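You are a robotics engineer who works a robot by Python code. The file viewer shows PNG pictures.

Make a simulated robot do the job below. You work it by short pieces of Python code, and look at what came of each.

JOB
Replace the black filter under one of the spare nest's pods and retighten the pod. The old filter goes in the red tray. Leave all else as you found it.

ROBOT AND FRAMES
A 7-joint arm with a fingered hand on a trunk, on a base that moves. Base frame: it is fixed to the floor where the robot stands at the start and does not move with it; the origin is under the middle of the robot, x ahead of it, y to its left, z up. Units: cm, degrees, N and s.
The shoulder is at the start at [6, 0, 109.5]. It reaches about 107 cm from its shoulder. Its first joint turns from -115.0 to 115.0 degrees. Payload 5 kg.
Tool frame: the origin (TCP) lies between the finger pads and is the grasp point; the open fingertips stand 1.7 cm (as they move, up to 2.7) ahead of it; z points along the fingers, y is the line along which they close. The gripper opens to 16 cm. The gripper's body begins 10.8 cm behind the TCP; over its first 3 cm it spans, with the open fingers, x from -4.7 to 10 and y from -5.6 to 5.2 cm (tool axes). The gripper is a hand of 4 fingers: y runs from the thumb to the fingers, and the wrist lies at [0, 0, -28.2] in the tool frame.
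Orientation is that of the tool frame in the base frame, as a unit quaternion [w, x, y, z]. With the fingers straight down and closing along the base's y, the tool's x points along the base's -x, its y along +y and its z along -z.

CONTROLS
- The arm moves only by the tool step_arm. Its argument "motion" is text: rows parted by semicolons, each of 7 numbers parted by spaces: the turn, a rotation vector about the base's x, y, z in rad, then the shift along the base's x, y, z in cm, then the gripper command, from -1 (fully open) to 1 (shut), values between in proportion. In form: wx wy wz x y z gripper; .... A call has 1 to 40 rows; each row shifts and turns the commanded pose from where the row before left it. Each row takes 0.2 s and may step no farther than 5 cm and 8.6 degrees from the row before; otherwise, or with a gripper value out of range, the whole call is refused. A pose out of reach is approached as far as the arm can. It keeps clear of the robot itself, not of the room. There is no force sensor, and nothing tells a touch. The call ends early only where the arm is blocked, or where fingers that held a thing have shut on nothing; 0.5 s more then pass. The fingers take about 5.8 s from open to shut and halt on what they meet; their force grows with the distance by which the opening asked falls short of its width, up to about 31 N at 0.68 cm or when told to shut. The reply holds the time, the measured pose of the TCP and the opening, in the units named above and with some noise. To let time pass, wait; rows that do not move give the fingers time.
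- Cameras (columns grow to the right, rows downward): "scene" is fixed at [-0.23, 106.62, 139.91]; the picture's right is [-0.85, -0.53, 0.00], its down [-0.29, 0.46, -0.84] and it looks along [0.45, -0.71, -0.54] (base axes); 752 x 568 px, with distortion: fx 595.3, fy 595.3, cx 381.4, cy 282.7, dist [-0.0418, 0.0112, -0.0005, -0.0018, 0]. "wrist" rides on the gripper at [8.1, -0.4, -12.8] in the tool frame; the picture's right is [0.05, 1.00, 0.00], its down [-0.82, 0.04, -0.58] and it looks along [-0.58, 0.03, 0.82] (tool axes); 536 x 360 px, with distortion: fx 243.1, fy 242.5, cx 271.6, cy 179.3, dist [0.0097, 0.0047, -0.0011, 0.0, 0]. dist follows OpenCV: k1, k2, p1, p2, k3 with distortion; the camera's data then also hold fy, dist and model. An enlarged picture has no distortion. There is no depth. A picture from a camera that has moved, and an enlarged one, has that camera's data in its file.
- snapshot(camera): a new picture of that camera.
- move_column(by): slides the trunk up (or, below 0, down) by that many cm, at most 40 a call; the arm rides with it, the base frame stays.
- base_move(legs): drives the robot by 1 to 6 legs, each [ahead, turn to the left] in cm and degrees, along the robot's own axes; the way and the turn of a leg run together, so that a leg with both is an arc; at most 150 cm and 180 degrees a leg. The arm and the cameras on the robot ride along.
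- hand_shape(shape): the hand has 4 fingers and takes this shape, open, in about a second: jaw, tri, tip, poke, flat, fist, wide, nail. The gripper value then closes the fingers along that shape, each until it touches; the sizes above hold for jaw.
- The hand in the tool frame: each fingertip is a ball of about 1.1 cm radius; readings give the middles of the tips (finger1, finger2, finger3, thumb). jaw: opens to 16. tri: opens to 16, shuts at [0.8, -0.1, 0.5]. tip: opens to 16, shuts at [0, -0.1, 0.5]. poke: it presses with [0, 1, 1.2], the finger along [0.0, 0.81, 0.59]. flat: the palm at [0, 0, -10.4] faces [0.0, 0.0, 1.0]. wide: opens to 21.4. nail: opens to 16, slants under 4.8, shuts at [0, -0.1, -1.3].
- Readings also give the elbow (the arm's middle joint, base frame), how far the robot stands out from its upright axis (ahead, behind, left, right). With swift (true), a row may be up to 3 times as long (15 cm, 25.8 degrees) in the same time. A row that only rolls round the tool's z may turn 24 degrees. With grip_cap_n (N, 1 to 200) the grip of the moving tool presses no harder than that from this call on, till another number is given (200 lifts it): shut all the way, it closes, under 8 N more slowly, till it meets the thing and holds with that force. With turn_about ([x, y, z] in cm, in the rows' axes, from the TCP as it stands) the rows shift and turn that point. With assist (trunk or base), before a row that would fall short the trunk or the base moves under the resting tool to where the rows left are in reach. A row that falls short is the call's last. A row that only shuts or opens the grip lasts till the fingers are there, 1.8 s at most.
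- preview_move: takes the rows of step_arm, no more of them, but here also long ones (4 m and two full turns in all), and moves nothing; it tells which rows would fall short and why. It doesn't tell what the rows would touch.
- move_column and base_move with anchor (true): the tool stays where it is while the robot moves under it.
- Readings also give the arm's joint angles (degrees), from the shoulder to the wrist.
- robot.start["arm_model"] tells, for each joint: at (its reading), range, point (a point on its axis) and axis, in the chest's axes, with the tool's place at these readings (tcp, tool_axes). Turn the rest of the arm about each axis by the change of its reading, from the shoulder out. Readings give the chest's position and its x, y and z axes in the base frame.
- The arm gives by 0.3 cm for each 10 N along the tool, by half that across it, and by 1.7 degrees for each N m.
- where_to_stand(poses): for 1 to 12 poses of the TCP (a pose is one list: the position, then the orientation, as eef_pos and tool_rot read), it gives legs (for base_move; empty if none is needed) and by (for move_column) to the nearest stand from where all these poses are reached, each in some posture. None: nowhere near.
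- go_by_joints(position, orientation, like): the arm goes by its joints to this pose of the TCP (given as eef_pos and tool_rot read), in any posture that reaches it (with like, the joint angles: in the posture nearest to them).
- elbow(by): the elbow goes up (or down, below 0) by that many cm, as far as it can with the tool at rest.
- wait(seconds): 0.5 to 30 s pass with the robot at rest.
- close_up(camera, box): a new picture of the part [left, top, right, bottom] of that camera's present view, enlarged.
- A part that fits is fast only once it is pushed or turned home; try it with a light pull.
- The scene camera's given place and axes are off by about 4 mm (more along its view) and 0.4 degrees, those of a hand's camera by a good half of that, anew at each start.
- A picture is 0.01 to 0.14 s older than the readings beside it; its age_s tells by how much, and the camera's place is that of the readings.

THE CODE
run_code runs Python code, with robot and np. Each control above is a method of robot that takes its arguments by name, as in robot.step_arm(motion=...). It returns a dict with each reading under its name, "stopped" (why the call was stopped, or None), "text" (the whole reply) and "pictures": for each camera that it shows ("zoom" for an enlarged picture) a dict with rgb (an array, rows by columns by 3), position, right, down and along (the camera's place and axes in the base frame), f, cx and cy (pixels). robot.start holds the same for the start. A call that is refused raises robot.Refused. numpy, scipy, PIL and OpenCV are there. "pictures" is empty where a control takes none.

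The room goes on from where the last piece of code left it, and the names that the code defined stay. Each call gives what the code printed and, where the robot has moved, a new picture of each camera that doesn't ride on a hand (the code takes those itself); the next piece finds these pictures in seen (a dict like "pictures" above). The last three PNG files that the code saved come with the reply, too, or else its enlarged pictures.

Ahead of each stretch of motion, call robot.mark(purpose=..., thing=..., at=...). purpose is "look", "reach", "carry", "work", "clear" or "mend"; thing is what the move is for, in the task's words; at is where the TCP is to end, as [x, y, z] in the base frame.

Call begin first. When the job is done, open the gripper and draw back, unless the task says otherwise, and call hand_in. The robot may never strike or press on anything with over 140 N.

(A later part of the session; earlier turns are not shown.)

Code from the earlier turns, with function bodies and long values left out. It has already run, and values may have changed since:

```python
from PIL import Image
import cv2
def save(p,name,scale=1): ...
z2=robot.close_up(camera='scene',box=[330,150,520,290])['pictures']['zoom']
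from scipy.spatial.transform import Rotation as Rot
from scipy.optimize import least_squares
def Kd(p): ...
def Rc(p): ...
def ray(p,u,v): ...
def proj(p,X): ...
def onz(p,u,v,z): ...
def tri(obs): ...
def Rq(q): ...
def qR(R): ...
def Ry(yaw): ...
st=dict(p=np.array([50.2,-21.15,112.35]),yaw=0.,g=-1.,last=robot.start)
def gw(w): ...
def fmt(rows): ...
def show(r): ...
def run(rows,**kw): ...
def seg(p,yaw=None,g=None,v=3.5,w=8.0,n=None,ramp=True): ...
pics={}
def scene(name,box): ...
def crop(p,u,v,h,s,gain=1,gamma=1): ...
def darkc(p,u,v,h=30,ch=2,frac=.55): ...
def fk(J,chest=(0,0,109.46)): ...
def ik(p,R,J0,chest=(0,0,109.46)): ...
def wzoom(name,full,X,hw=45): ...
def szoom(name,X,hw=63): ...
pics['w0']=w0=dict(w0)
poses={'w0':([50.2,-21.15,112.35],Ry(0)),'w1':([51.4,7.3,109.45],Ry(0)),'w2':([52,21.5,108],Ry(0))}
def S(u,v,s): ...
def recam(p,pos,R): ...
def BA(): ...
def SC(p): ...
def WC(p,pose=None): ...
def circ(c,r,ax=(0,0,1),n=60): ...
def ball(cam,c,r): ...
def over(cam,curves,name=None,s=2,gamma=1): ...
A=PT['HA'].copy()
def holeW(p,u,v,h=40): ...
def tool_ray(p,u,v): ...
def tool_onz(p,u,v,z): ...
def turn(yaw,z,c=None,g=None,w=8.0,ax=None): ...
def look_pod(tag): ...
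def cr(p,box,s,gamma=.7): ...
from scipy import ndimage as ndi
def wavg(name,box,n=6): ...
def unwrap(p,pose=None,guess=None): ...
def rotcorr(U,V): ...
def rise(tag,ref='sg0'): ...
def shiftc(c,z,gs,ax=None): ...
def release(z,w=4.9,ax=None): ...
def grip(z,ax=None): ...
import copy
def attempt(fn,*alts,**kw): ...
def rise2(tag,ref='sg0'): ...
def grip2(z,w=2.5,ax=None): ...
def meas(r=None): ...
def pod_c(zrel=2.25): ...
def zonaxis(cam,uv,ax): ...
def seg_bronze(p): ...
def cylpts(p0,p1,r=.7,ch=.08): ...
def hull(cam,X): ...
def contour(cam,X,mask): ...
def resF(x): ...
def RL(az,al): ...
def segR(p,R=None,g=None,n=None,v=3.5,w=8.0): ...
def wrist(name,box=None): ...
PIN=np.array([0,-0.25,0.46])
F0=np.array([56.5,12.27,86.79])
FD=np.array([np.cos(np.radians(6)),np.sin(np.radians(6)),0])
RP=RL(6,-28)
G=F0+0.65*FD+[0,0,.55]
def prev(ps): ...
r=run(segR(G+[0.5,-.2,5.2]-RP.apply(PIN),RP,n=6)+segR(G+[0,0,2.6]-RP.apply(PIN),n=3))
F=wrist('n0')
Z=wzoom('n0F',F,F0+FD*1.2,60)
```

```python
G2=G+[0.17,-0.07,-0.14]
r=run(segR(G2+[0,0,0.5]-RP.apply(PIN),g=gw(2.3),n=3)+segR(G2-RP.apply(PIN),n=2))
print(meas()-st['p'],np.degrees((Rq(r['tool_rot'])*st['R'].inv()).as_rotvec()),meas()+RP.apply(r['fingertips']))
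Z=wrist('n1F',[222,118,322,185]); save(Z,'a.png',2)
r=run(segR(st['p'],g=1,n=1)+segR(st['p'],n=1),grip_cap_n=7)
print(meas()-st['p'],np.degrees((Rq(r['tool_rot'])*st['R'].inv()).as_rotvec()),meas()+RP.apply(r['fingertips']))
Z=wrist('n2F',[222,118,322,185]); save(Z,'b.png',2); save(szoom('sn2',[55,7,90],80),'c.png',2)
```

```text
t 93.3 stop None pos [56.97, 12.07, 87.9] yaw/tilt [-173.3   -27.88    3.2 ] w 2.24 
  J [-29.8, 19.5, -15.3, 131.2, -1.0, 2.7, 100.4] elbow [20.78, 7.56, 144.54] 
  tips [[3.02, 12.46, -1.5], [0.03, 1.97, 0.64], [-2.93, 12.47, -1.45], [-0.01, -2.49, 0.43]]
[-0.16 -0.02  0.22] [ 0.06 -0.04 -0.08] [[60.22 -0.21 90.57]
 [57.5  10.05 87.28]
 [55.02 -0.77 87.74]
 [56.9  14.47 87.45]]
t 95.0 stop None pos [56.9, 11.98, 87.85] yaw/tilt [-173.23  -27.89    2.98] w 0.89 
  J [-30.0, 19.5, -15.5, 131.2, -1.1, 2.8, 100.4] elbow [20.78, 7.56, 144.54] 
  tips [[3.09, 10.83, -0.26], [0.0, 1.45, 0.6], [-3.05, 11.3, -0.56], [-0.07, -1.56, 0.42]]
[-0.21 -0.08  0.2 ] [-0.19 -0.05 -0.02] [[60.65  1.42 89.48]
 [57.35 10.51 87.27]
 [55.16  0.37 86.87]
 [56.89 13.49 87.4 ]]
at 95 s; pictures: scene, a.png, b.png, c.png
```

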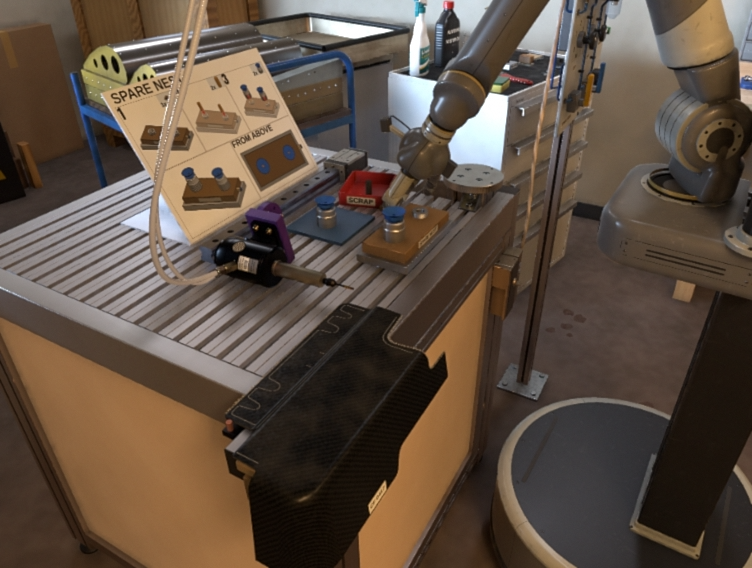

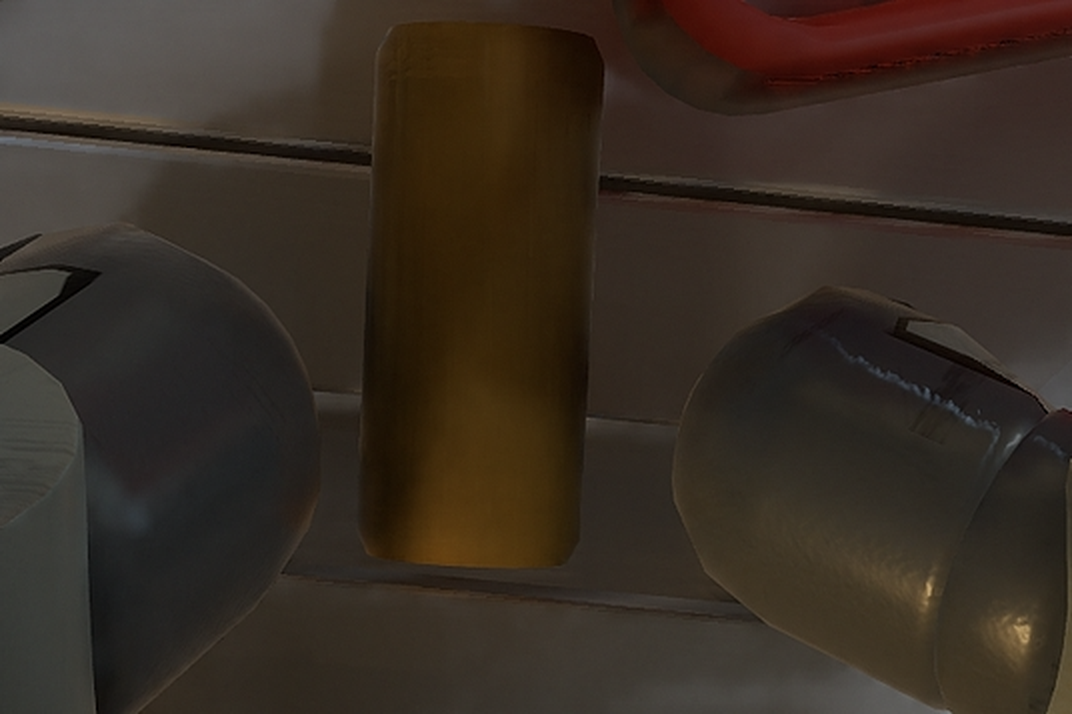

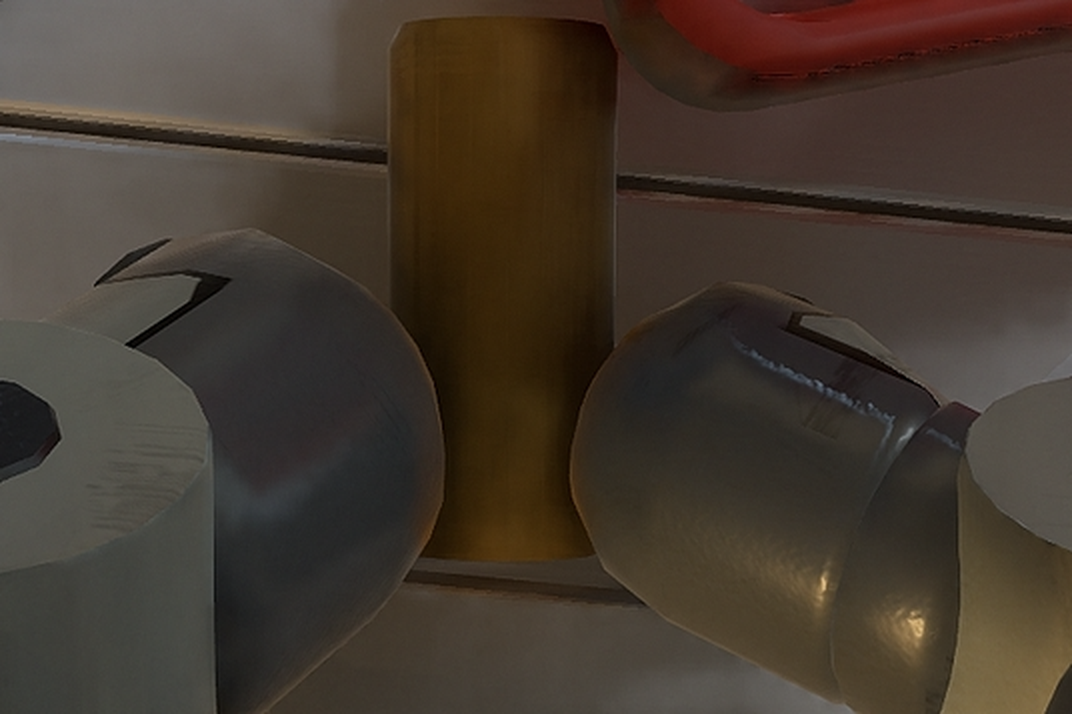

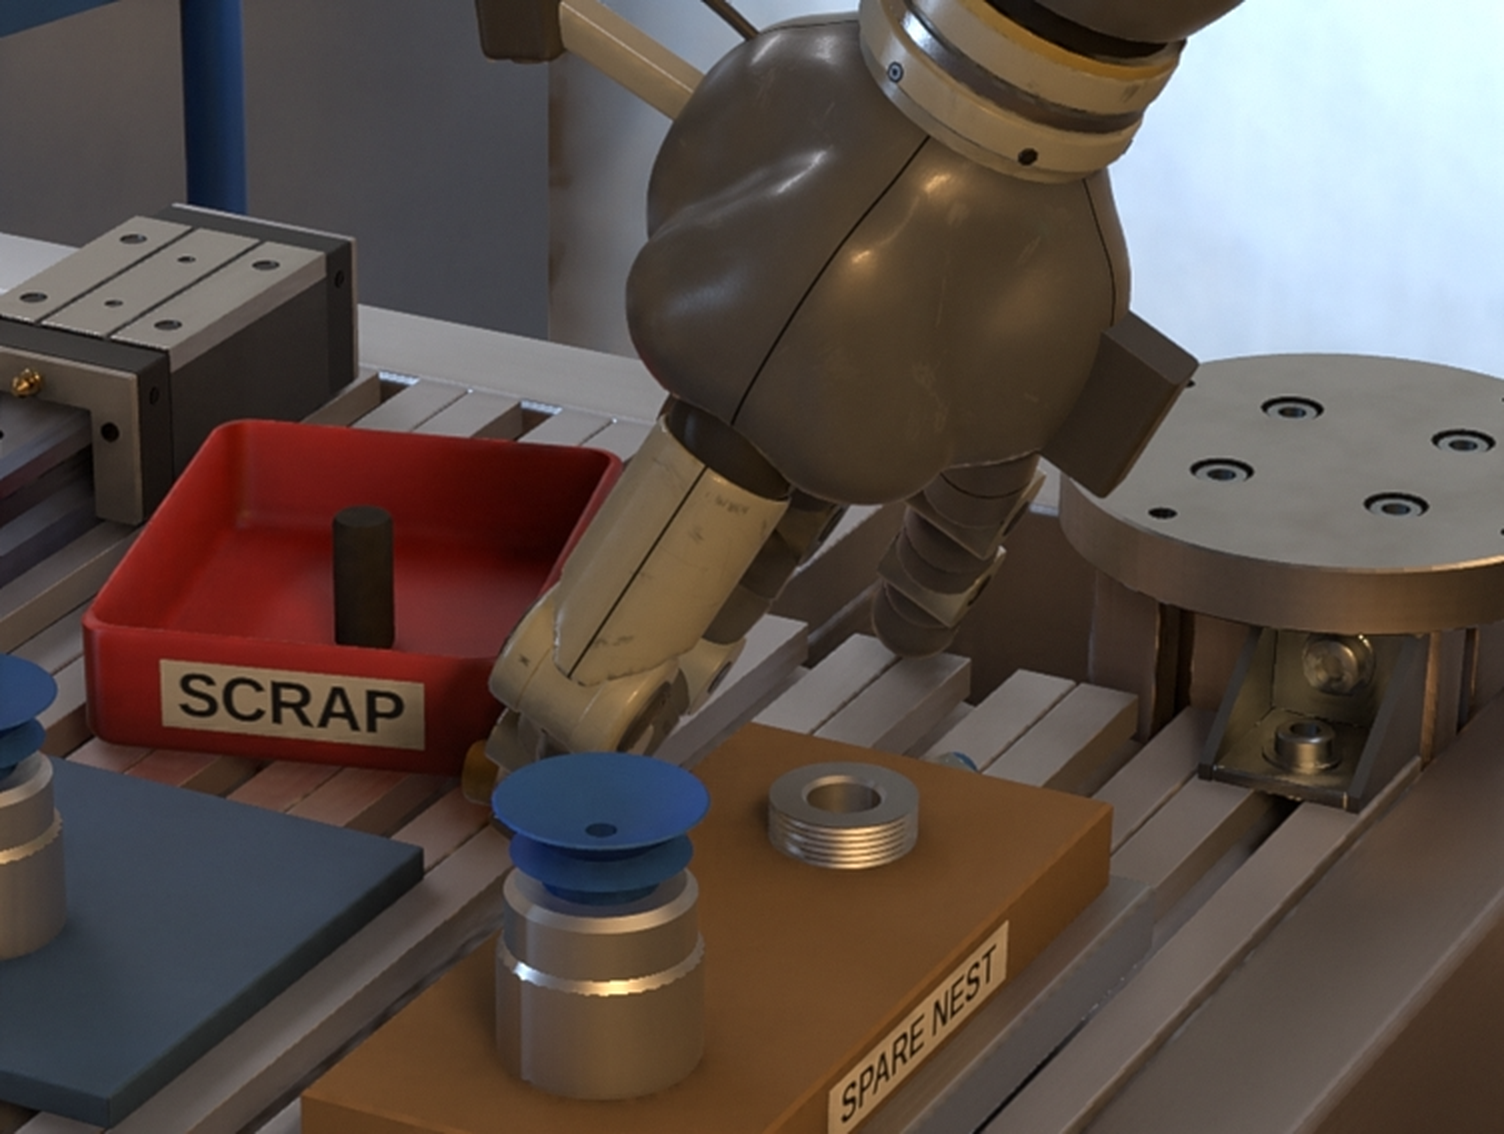

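```python
robot.mark(purpose='carry',thing='new filter',at=[48.3,16.5,92.3])
r=run(segR(st['p']+[0,0,0.3],n=1)+segR(st['p']+[-0.25,0.25,0.8],n=3))
print(meas()-st['p'])
Z=wrist('n3F',[222,118,322,185]); save(Z,'a.png',2)
I=(np.zeros(3),Rot.identity())
def widths(p,rows=(60,100,130)):
    m=seg_bronze(p); o=[]
    for v in rows:
        l,n=ndi.label(m[v]); k=np.where(l==l[250])[0]; o.append((k[0],k[-1]))
    l,n=ndi.label(m[:,252]); k=np.where(l==l[120])[0]
    return np.array(o).tolist(),(k[0],k[-1])
print(widths(pics['n2F']),widths(Z))
```

```text
t 96.5 stop stopped in row 4: the held thing left the tool; the commanded pose is now the measured one pos [56.73, 12.31, 88.72] yaw/tilt [-173.3   -27.77    3.19] w 0.01 
  J [-31.7, 18.1, -16.9, 131.3, -1.4, 4.3, 100.3] elbow [19.74, 7.17, 145.03] 
  tips [[2.99, 12.42, -1.35], [-0.05, 0.92, 0.61], [-2.97, 12.46, -1.36], [0.01, -1.19, 0.39]]
[-0.12 -0.04  0.01]
([[195, 306], [195, 304], [195, 304]], (np.int64(6), np.int64(281))) ([[199, 304], [200, 304], [200, 303]], (np.int64(0), np.int64(188)))
at 97 s; pictures: scene, a.png
```

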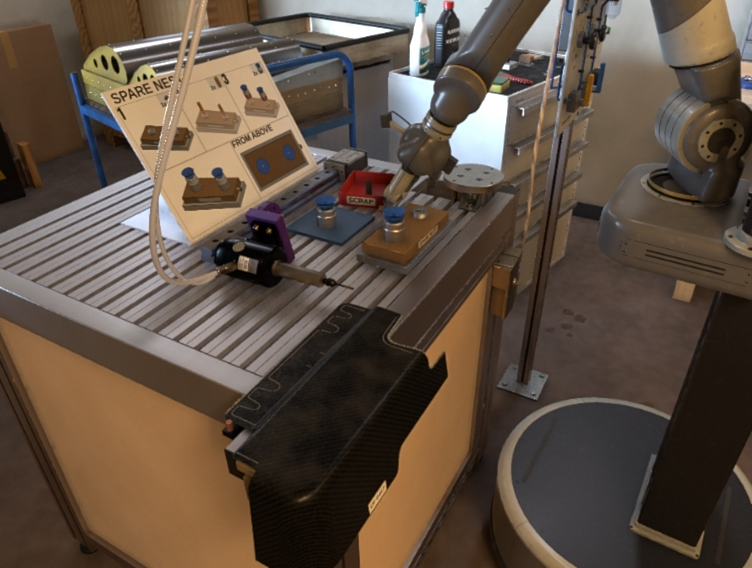

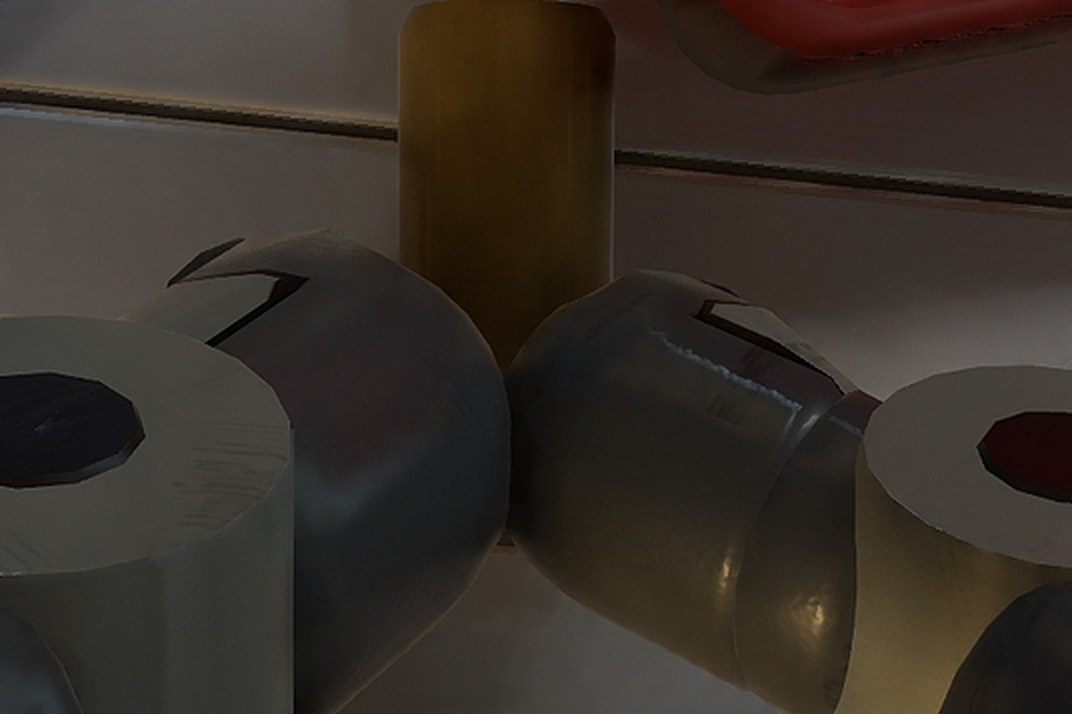

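```python
st['p']=meas(); st['R']=RP
RN=RL(7,-10)
robot.mark(purpose='mend',thing='new filter',at=[57.2,12.3,90.5])
r=run(segR([57.1,12.3,90.8],RN,g=gw(1.5),n=3))
print(meas()-st['p'])
r=robot.hand_shape(shape='nail'); st['last']=r; show(r); st['g']=-1.
r=run(segR([57.2,12.3,89.6],g=gw(4.6),n=21)+segR([57.3,12.3,88.6],g=gw(2.6),n=5)+segR(st['p'],n=1))
print(meas()-st['p'],np.degrees((Rq(r['tool_rot'])*st['R'].inv()).as_rotvec()),meas()+RN.apply(r['fingertips']))
F=wrist('n4'); save(F,'a.png',2); Z=wrist('n4F',[172,100,382,240]); Image.fromarray(cr(Z,(0,0,536,357),3,.6)).save('b.png'); save(szoom('sn4',[57,12,91],50),'c.png',2)
```

```text
t 97.6 stop None pos [57.1, 12.24, 90.86] yaw/tilt [-173.12  -10.06    0.95] w 1.41 
  J [-22.6, 21.2, -9.6, 115.1, -6.6, 39.5, 84.3] elbow [22.41, 6.05, 144.18] 
  tips [[2.95, 12.52, -1.46], [0.04, 1.76, 0.7], [-3.03, 12.53, -1.5], [0.02, -1.91, 0.45]]
[-0.01 -0.11  0.03]
t 98.5 stop None pos [57.15, 12.26, 90.84] yaw/tilt [-173.24  -10.06    0.94] w 16.01 
  J [-22.7, 21.2, -9.6, 115.1, -6.6, 39.4, 84.3] elbow [22.41, 6.05, 144.18] 
  tips [[2.95, 12.52, -1.46], [0.01, 8.9, 0.71], [-3.03, 12.53, -1.5], [0.01, -8.77, 0.56]]
t 111.6 stop None pos [57.0, 12.43, 88.55] yaw/tilt [-173.24  -10.06    0.94] w 2.79 
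  J [-22.4, 23.6, -9.2, 115.7, -5.0, 35.9, 84.9] elbow [24.06, 6.57, 143.33] 
  tips [[3.0, 11.96, -1.11], [0.04, 2.34, -1.23], [-3.02, 12.39, -1.3], [0.0, -2.81, -1.42]]
[-0.22  0.07 -0.08] [-0.23 -0.13 -0.34] [[61.27  0.84 90.14]
 [57.19 10.03 89.74]
 [55.41 -0.31 89.28]
 [56.49 15.13 89.92]]
at 112 s; pictures: scene, a.png, b.png, c.png
```

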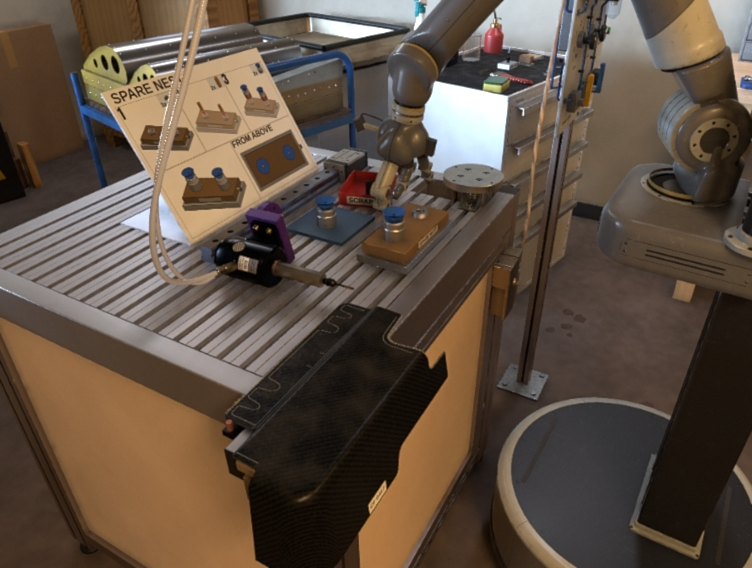

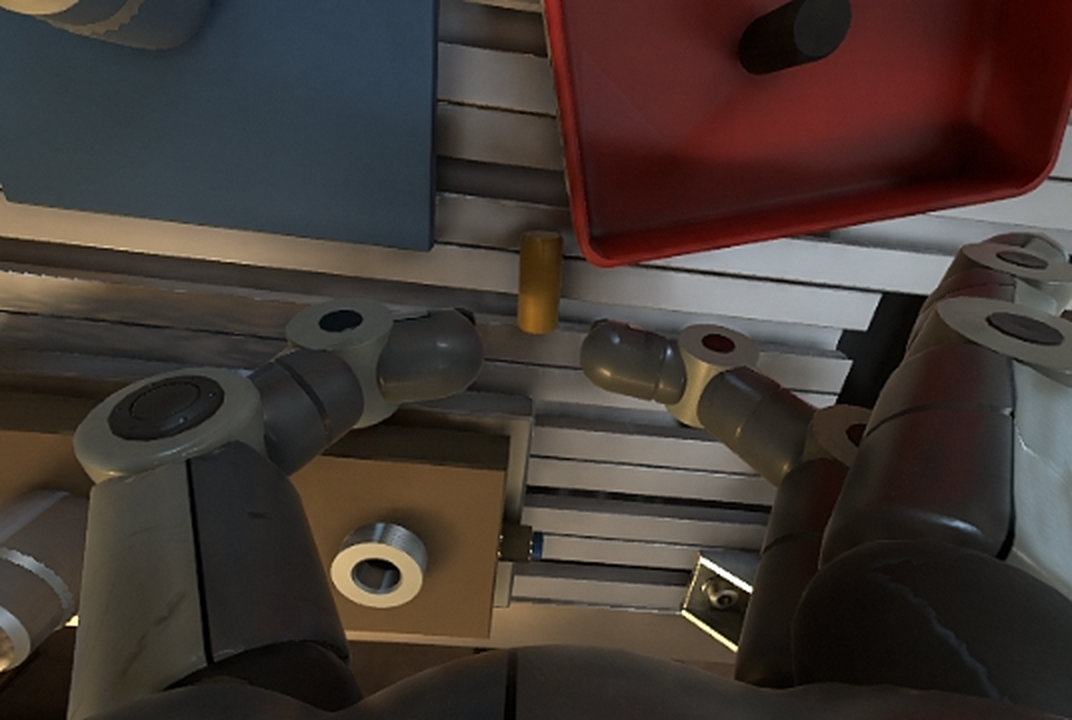

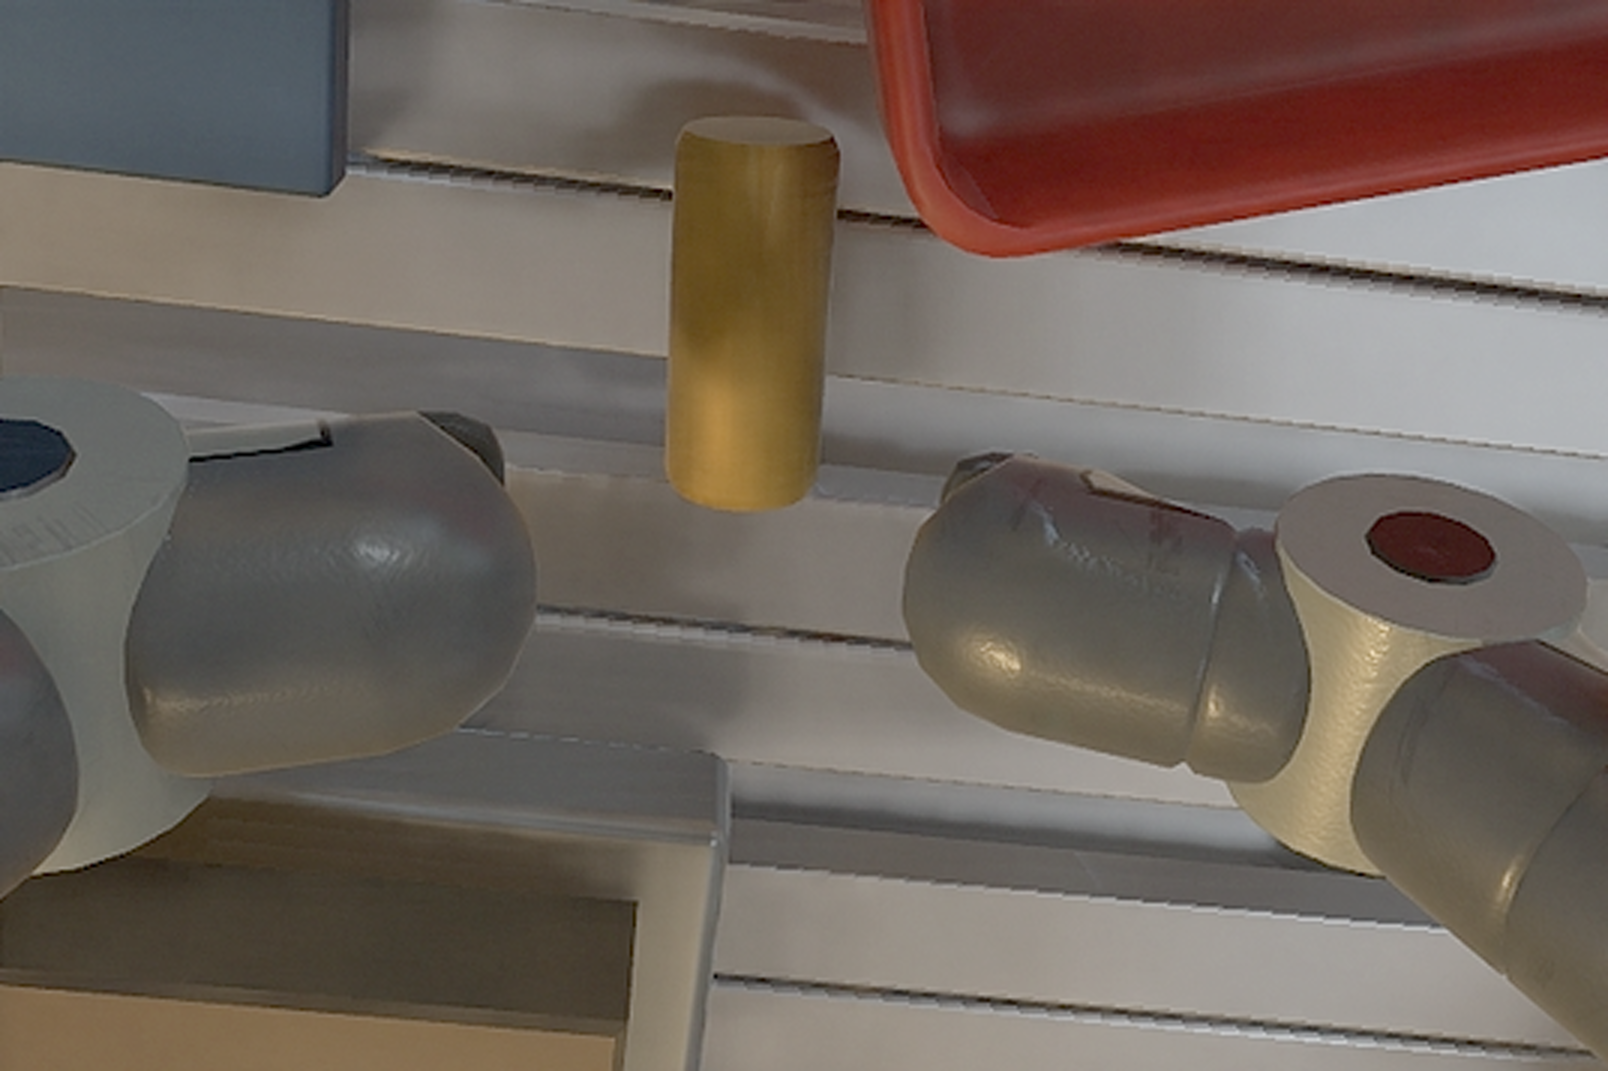

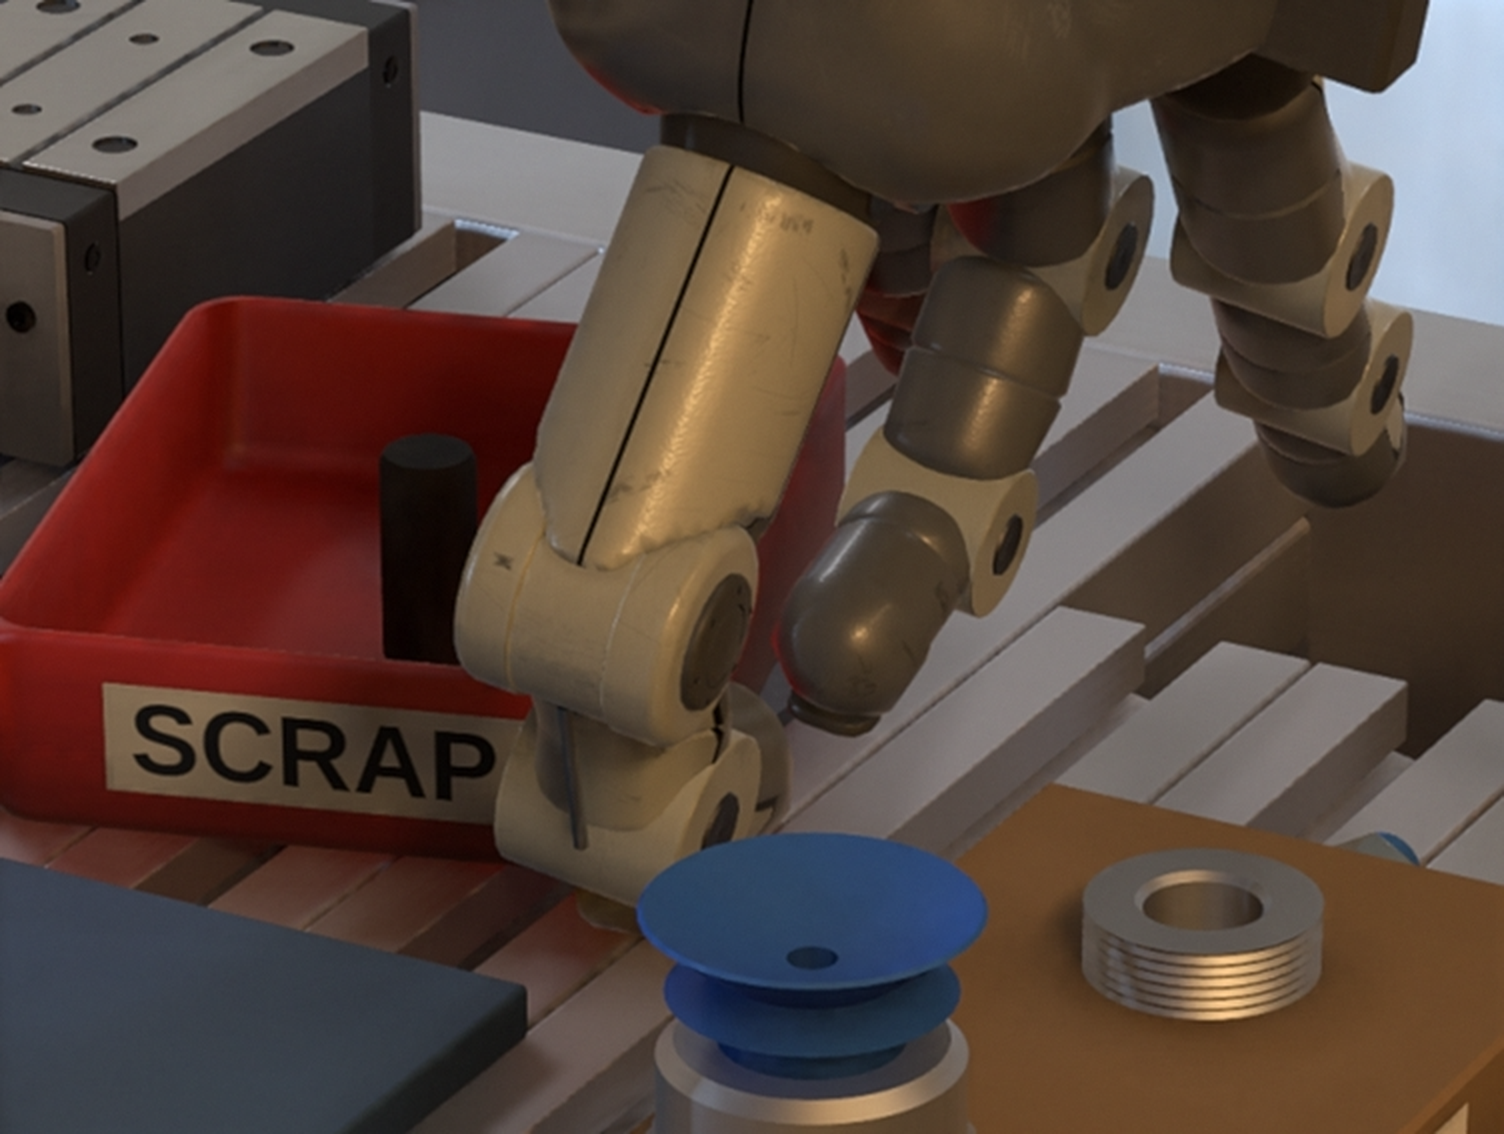

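```python
def fitcyl(cams,cons,p0,d0,fixz=None,L=3.2):
    p0=np.array(p0,float);d0=np.array(d0,float)/np.linalg.norm(d0);u=np.cross(d0,[0,0,1] if abs(d0[2])<.8 else [1,0,0]);u/=np.linalg.norm(u);v=np.cross(d0,u)
    def un(x):
        x=x-1;p=p0+x[:3];d=d0+u*x[3]*.3+v*x[4]*.3
        return p,d/np.linalg.norm(d)
    def res(x):
        p,d=un(x);X=cylpts(p,p+L*d,ch=.11);o=[]
        for cam,c in zip(cams,cons):
            h=hull(cam,X);o+=[cv2.pointPolygonTest(h,(float(a),float(b)),True)-.4 for a,b in c]
        if fixz is not None:o+=[(p[2]-fixz)*300,d[2]*1000]*10
        return np.r_[o,(x-1)*.5]
    o=least_squares(res,np.ones(5),loss='soft_l1',f_scale=2,diff_step=2e-3);o=least_squares(res,o.x,loss='cauchy',f_scale=.8,diff_step=2e-3)
    return (*un(o.x),np.median(np.abs(o.fun)))
Z=wzoom('n4Z',pics['n4'],F0+1.6*FD,55); cam=WC(Z)
con=contour(cam,F0+1.6*FD,seg_bronze(cam))[::4]
Fp,Fd,q=fitcyl([cam],[con],F0+[.2,0,0],FD,fixz=86.83); hd=np.degrees(np.arctan2(Fd[1],Fd[0])); print(Fp,hd,q)
RN=RL(hd,-3); PN=np.array([0,-0.15,-1.32])
G=Fp+0.72*Fd; G[2]=87.2
r=run(segR(G+[0,0,0.55]-RN.apply(PN),RN,n=3)+segR(G-RN.apply(PN),n=2))
print(meas()-st['p'],np.degrees((Rq(r['tool_rot'])*st['R'].inv()).as_rotvec()),meas()+RN.apply(r['fingertips']))
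Z=wrist('n5F',[207,118,337,205]); Image.fromarray(cr(Z,(0,0,536,357),2,.7)).save('a.png'); save(szoom('sn5',[57,12,91],50),'b.png',1.5)
```

```text
[56.45 12.22 86.83] 6.843233911372988 1.3475417176572106
t 113.0 stop None pos [57.22, 12.34, 85.83] yaw/tilt [-173.35   -3.1     0.07] w 2.71 
  J [-20.6, 29.6, -8.3, 109.8, -5.7, 44.0, 81.0] elbow [27.42, 7.11, 140.87] 
  tips [[2.93, 12.12, -1.23], [0.04, 2.34, -1.23], [-2.98, 12.14, -1.22], [-0.06, -2.61, -1.37]]
[-0.03  0.06 -0.03] [-0.28 -0.12 -0.2 ] [[61.5   0.53 87.23]
 [57.47  9.9  87.08]
 [55.64 -0.19 86.91]
 [56.77 14.8  87.22]]
at 113 s; pictures: scene, a.png, b.png
```

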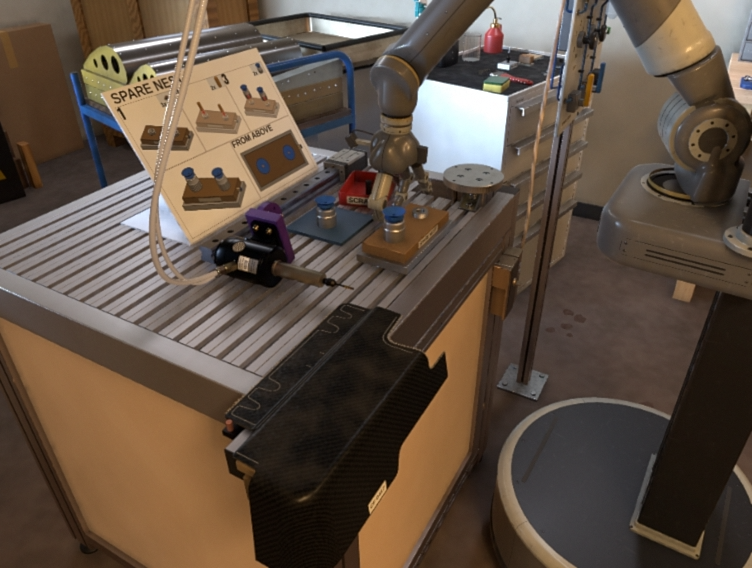

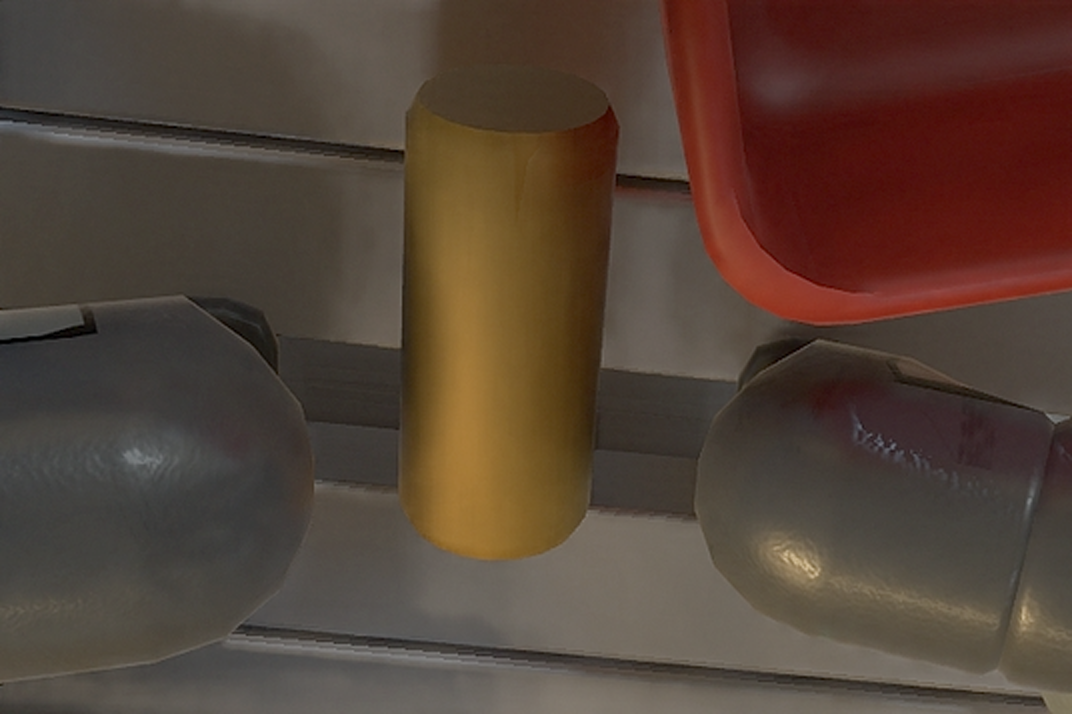

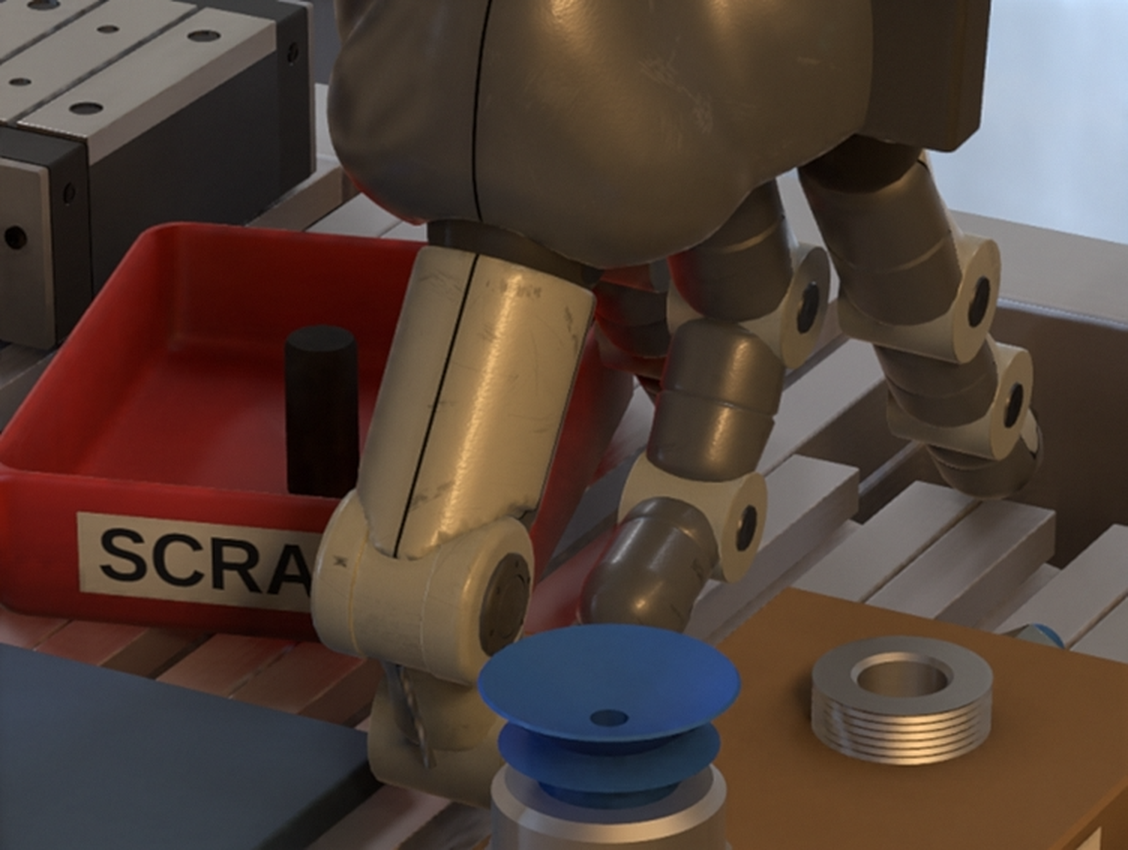

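```python
r=run(segR(st['p']+0.15*Fd+[0,0,-0.13],n=1)+segR(st['p'],g=1,n=1)+segR(st['p'],n=2),grip_cap_n=5)
print(meas()-st['p'],np.degrees((Rq(r['tool_rot'])*st['R'].inv()).as_rotvec()),meas()+RN.apply(r['fingertips']))
Z=wrist('n6F',[207,118,337,205]); Image.fromarray(cr(Z,(0,0,536,357),2,.7)).save('a.png'); save(szoom('sn6',[57,12,91],50),'b.png',1.5)
```

```text
t 115.2 stop None pos [57.2, 12.13, 85.97] yaw/tilt [-173.26   -3.16   -0.96] w 0.85 
  J [-21.6, 29.9, -9.1, 109.4, -7.0, 44.5, 81.9] elbow [27.11, 7.72, 140.93] 
  tips [[3.02, 11.26, -0.42], [0.03, 1.24, -1.19], [-3.0, 11.69, -0.84], [0.02, -1.83, -1.37]]
[-0.15 -0.18  0.17] [-1.31 -0.18 -0.11] [[61.56  1.18 86.5 ]
 [57.36 10.77 87.11]
 [55.62  0.04 86.6 ]
 [56.98 13.82 87.29]]
at 115 s; pictures: scene, a.png, b.png
```

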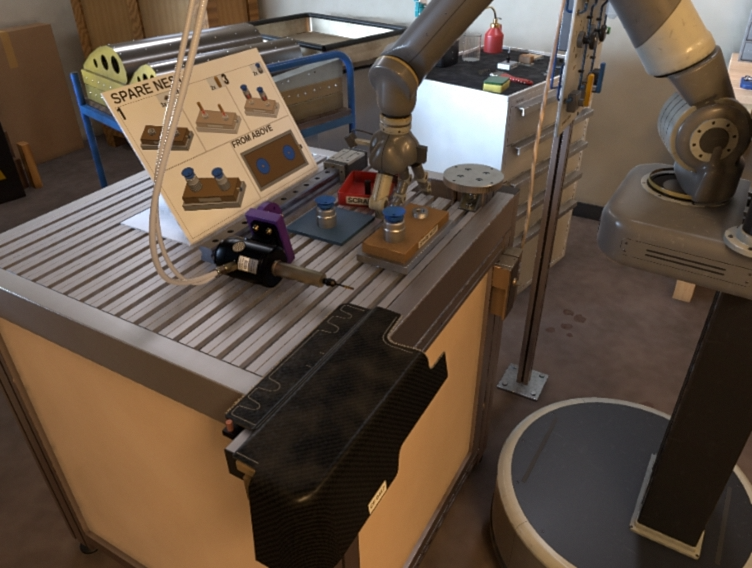

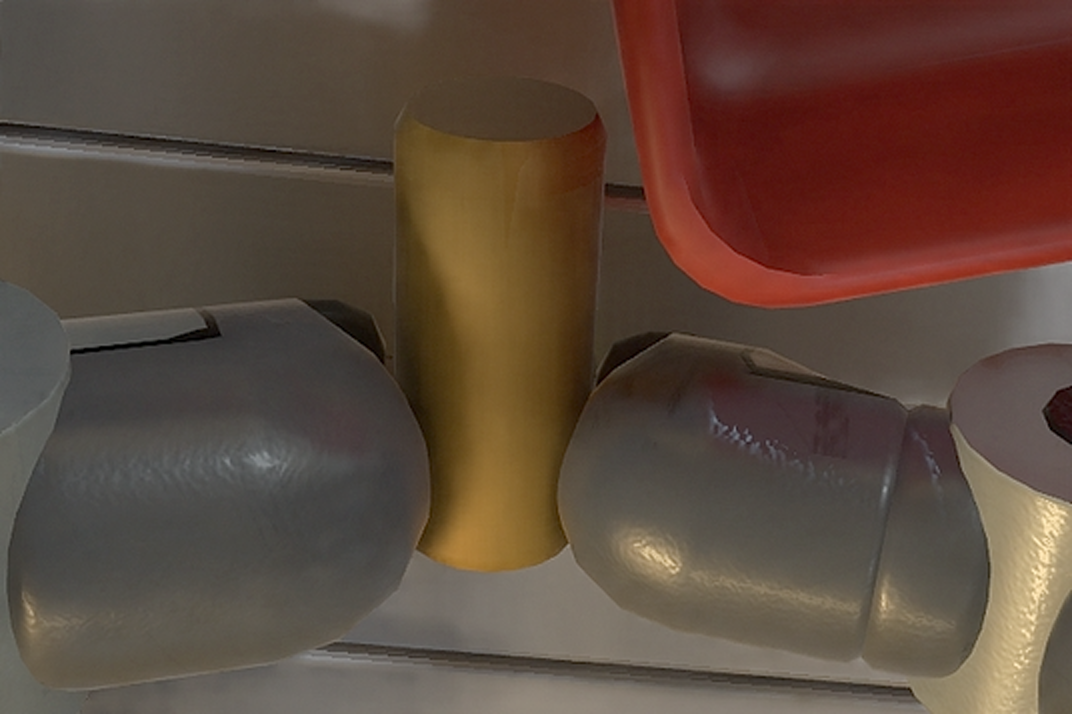

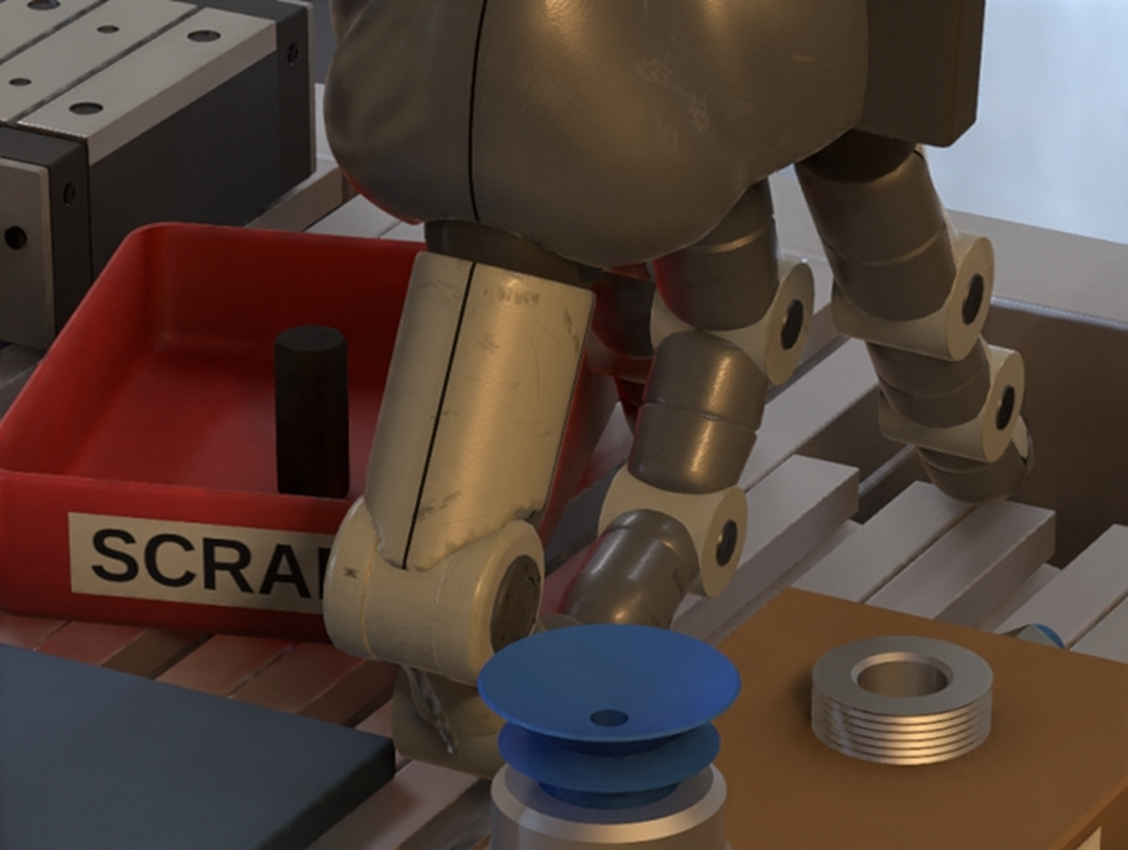

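```python
robot.mark(purpose='carry',thing='new filter',at=[48.0,17.0,92.2])
r=run(segR(st['p']+[-0.1,0,0.8],n=1)+segR(st['p']+[-0.1,0,0.6],n=1)+segR(st['p'],n=1))
print(meas()-st['p'],np.degrees((Rq(r['tool_rot'])*st['R'].inv()).as_rotvec()),meas()+RN.apply(r['fingertips']))
Z=wrist('n7F',[207,118,337,205]); Image.fromarray(cr(Z,(0,0,536,357),2,.7)).save('a.png'); save(szoom('sn7',[57,12,91],50),'b.png',1.5)
```

```text
t 115.9 stop None pos [57.1, 12.36, 87.04] yaw/tilt [-173.23   -3.2     0.19] w 0.85 
  J [-21.0, 28.3, -8.6, 109.7, -6.4, 45.6, 80.8] elbow [26.31, 7.22, 141.53] 
  tips [[2.99, 10.36, 0.19], [0.03, 1.24, -1.19], [-2.94, 11.12, -0.43], [0.02, -1.83, -1.37]]
[-0.09  0.11 -0.08] [-0.16 -0.22 -0.08] [[61.32  2.36 87.04]
 [57.22 11.06 88.26]
 [55.5   0.9  87.35]
 [56.84 14.1  88.44]]
at 116 s; pictures: scene, a.png, b.png
```

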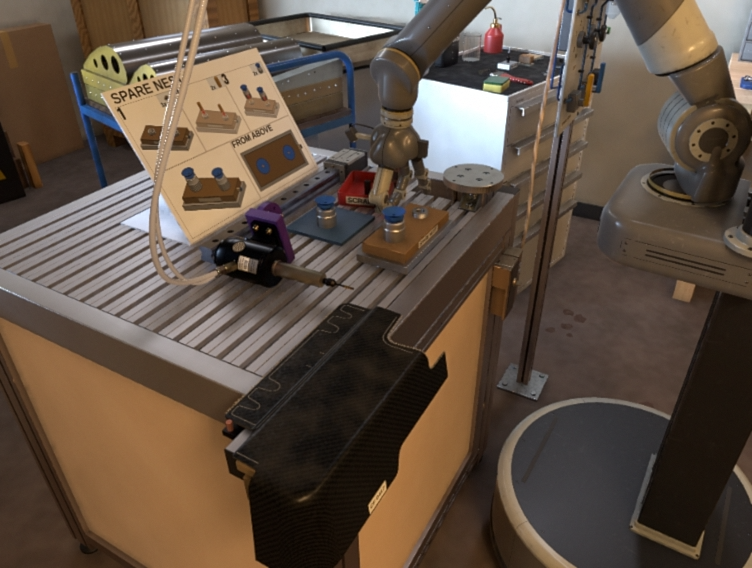

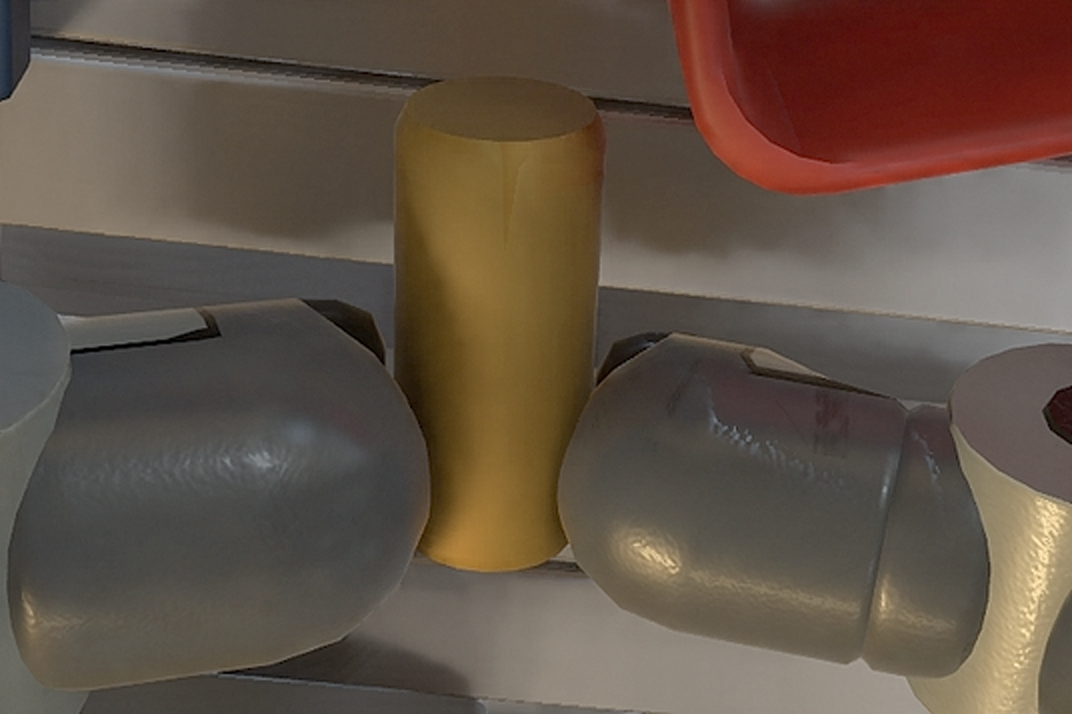

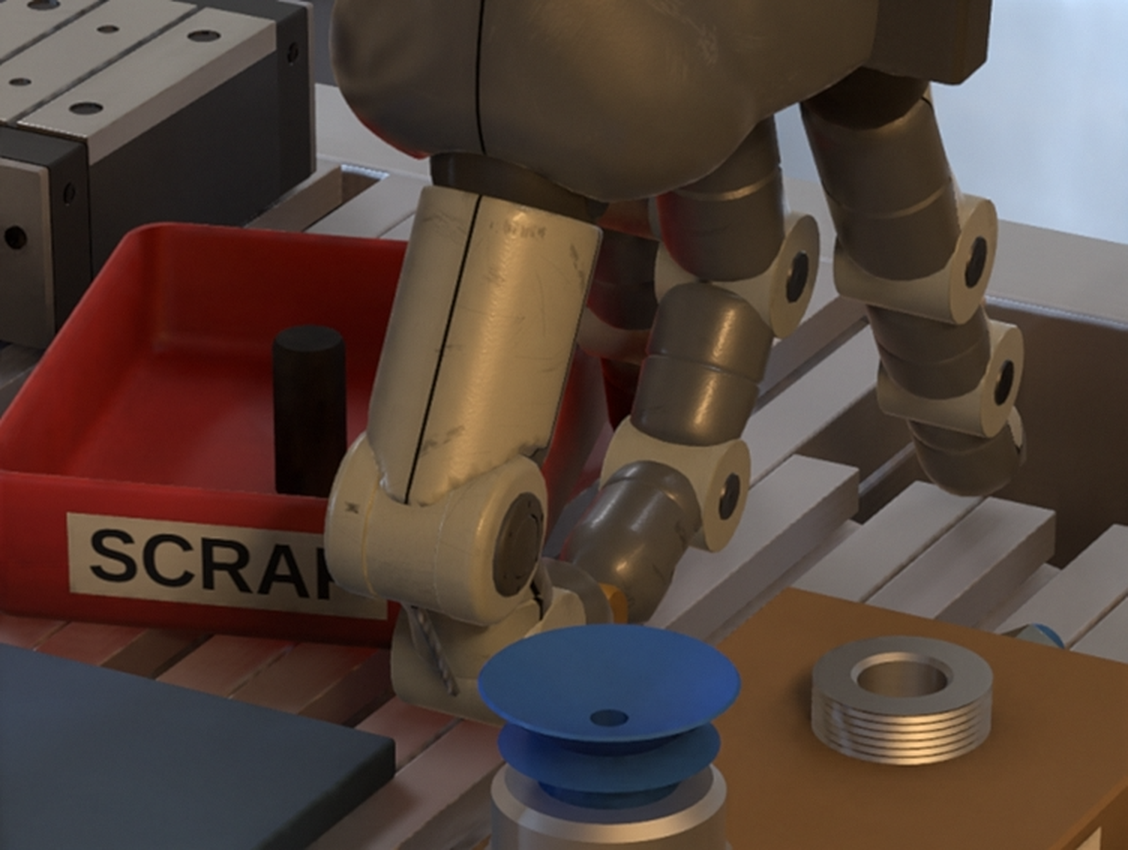

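```python
Z=wrist('n7G',[217,121,317,191]); camT=WC(Z,I)
con=contour(camT,[1,-.2,-.85],seg_bronze(camT))[::4]
Tp,Td,q=fitcyl([camT],[con],[-0.7,-.25,-.85],[1,0,.05]); print(Tp,Td,q,np.degrees(np.arctan2(Td[2],Td[0])))
over(camT,[cylpts(Tp,Tp+3.2*Td,ch=.11)[::2]],'a.png',2,.7)
# camera box corners from the scene picture
c=SC(pics['s2hand']); p2,R2=poses['w2']
for uv in((812,262),(773,222),(830,152),(875,190),(858,160),(690,125),(815,128)):
    o,d=ray(c,*S(*uv,1.5)); print(uv,[R2.inv().apply(o+d*((p2[1]+yy)-o[1])/d[1]-p2)[[0,2]] for yy in(1.2,-.4,-2)])
al=np.array([-.576,0,.817]);up=np.array([.817,0,.576]);cc=np.array([7.95,-.35,-12.9])
def boxpts(h=1.6,w=1.7,d0=0,d1=2.2): return np.array([cc-al*dd+up*hh+[0,ww,0] for dd in(d0,d1) for hh in(-h,h) for ww in(-w,w)])
def edges(B): return np.vstack([np.linspace(B[i],B[j],12) for i in range(8) for j in range(i) if bin(i^j).count('1')==1])
i1=over(c,[np.array(p2)+R2.apply(edges(boxpts()))],None,3)[250:600,1450:1850]
c3=SC(pics['sm2']); i2=over(c3,[np.array([64.27,24.04,96.64])+Ry(-110).apply(edges(boxpts()))],None,3)[30:380,450:850]
Image.fromarray(np.hstack([i1,i2])).resize((1600,700)).save('b.png')
```

```text
[-0.58 -0.12 -0.93] [ 0.99 -0.03  0.1 ] 6.923097552941285 5.959729261940877
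(812, 262) [array([  9.44, -13.24]), array([  8.63, -12.88]), array([  7.81, -12.52])]
(773, 222) [array([  8.11, -14.22]), array([  7.27, -13.88]), array([  6.43, -13.54])]
(830, 152) [array([  9.87, -16.28]), array([  9.06, -15.98]), array([  8.26, -15.67])]
(875, 190) [array([ 11.36, -15.39]), array([ 10.58, -15.07]), array([  9.8 , -14.75])]
(858, 160) [array([ 10.78, -16.14]), array([  9.99, -15.84]), array([  9.2 , -15.53])]
(690, 125) [array([  5.26, -16.64]), array([  4.36, -16.34]), array([  3.47, -16.04])]
(815, 128) [array([  9.36, -16.88]), array([  8.54, -16.59]), array([  7.72, -16.29])]
at 116 s; pictures: a.png, b.png
```

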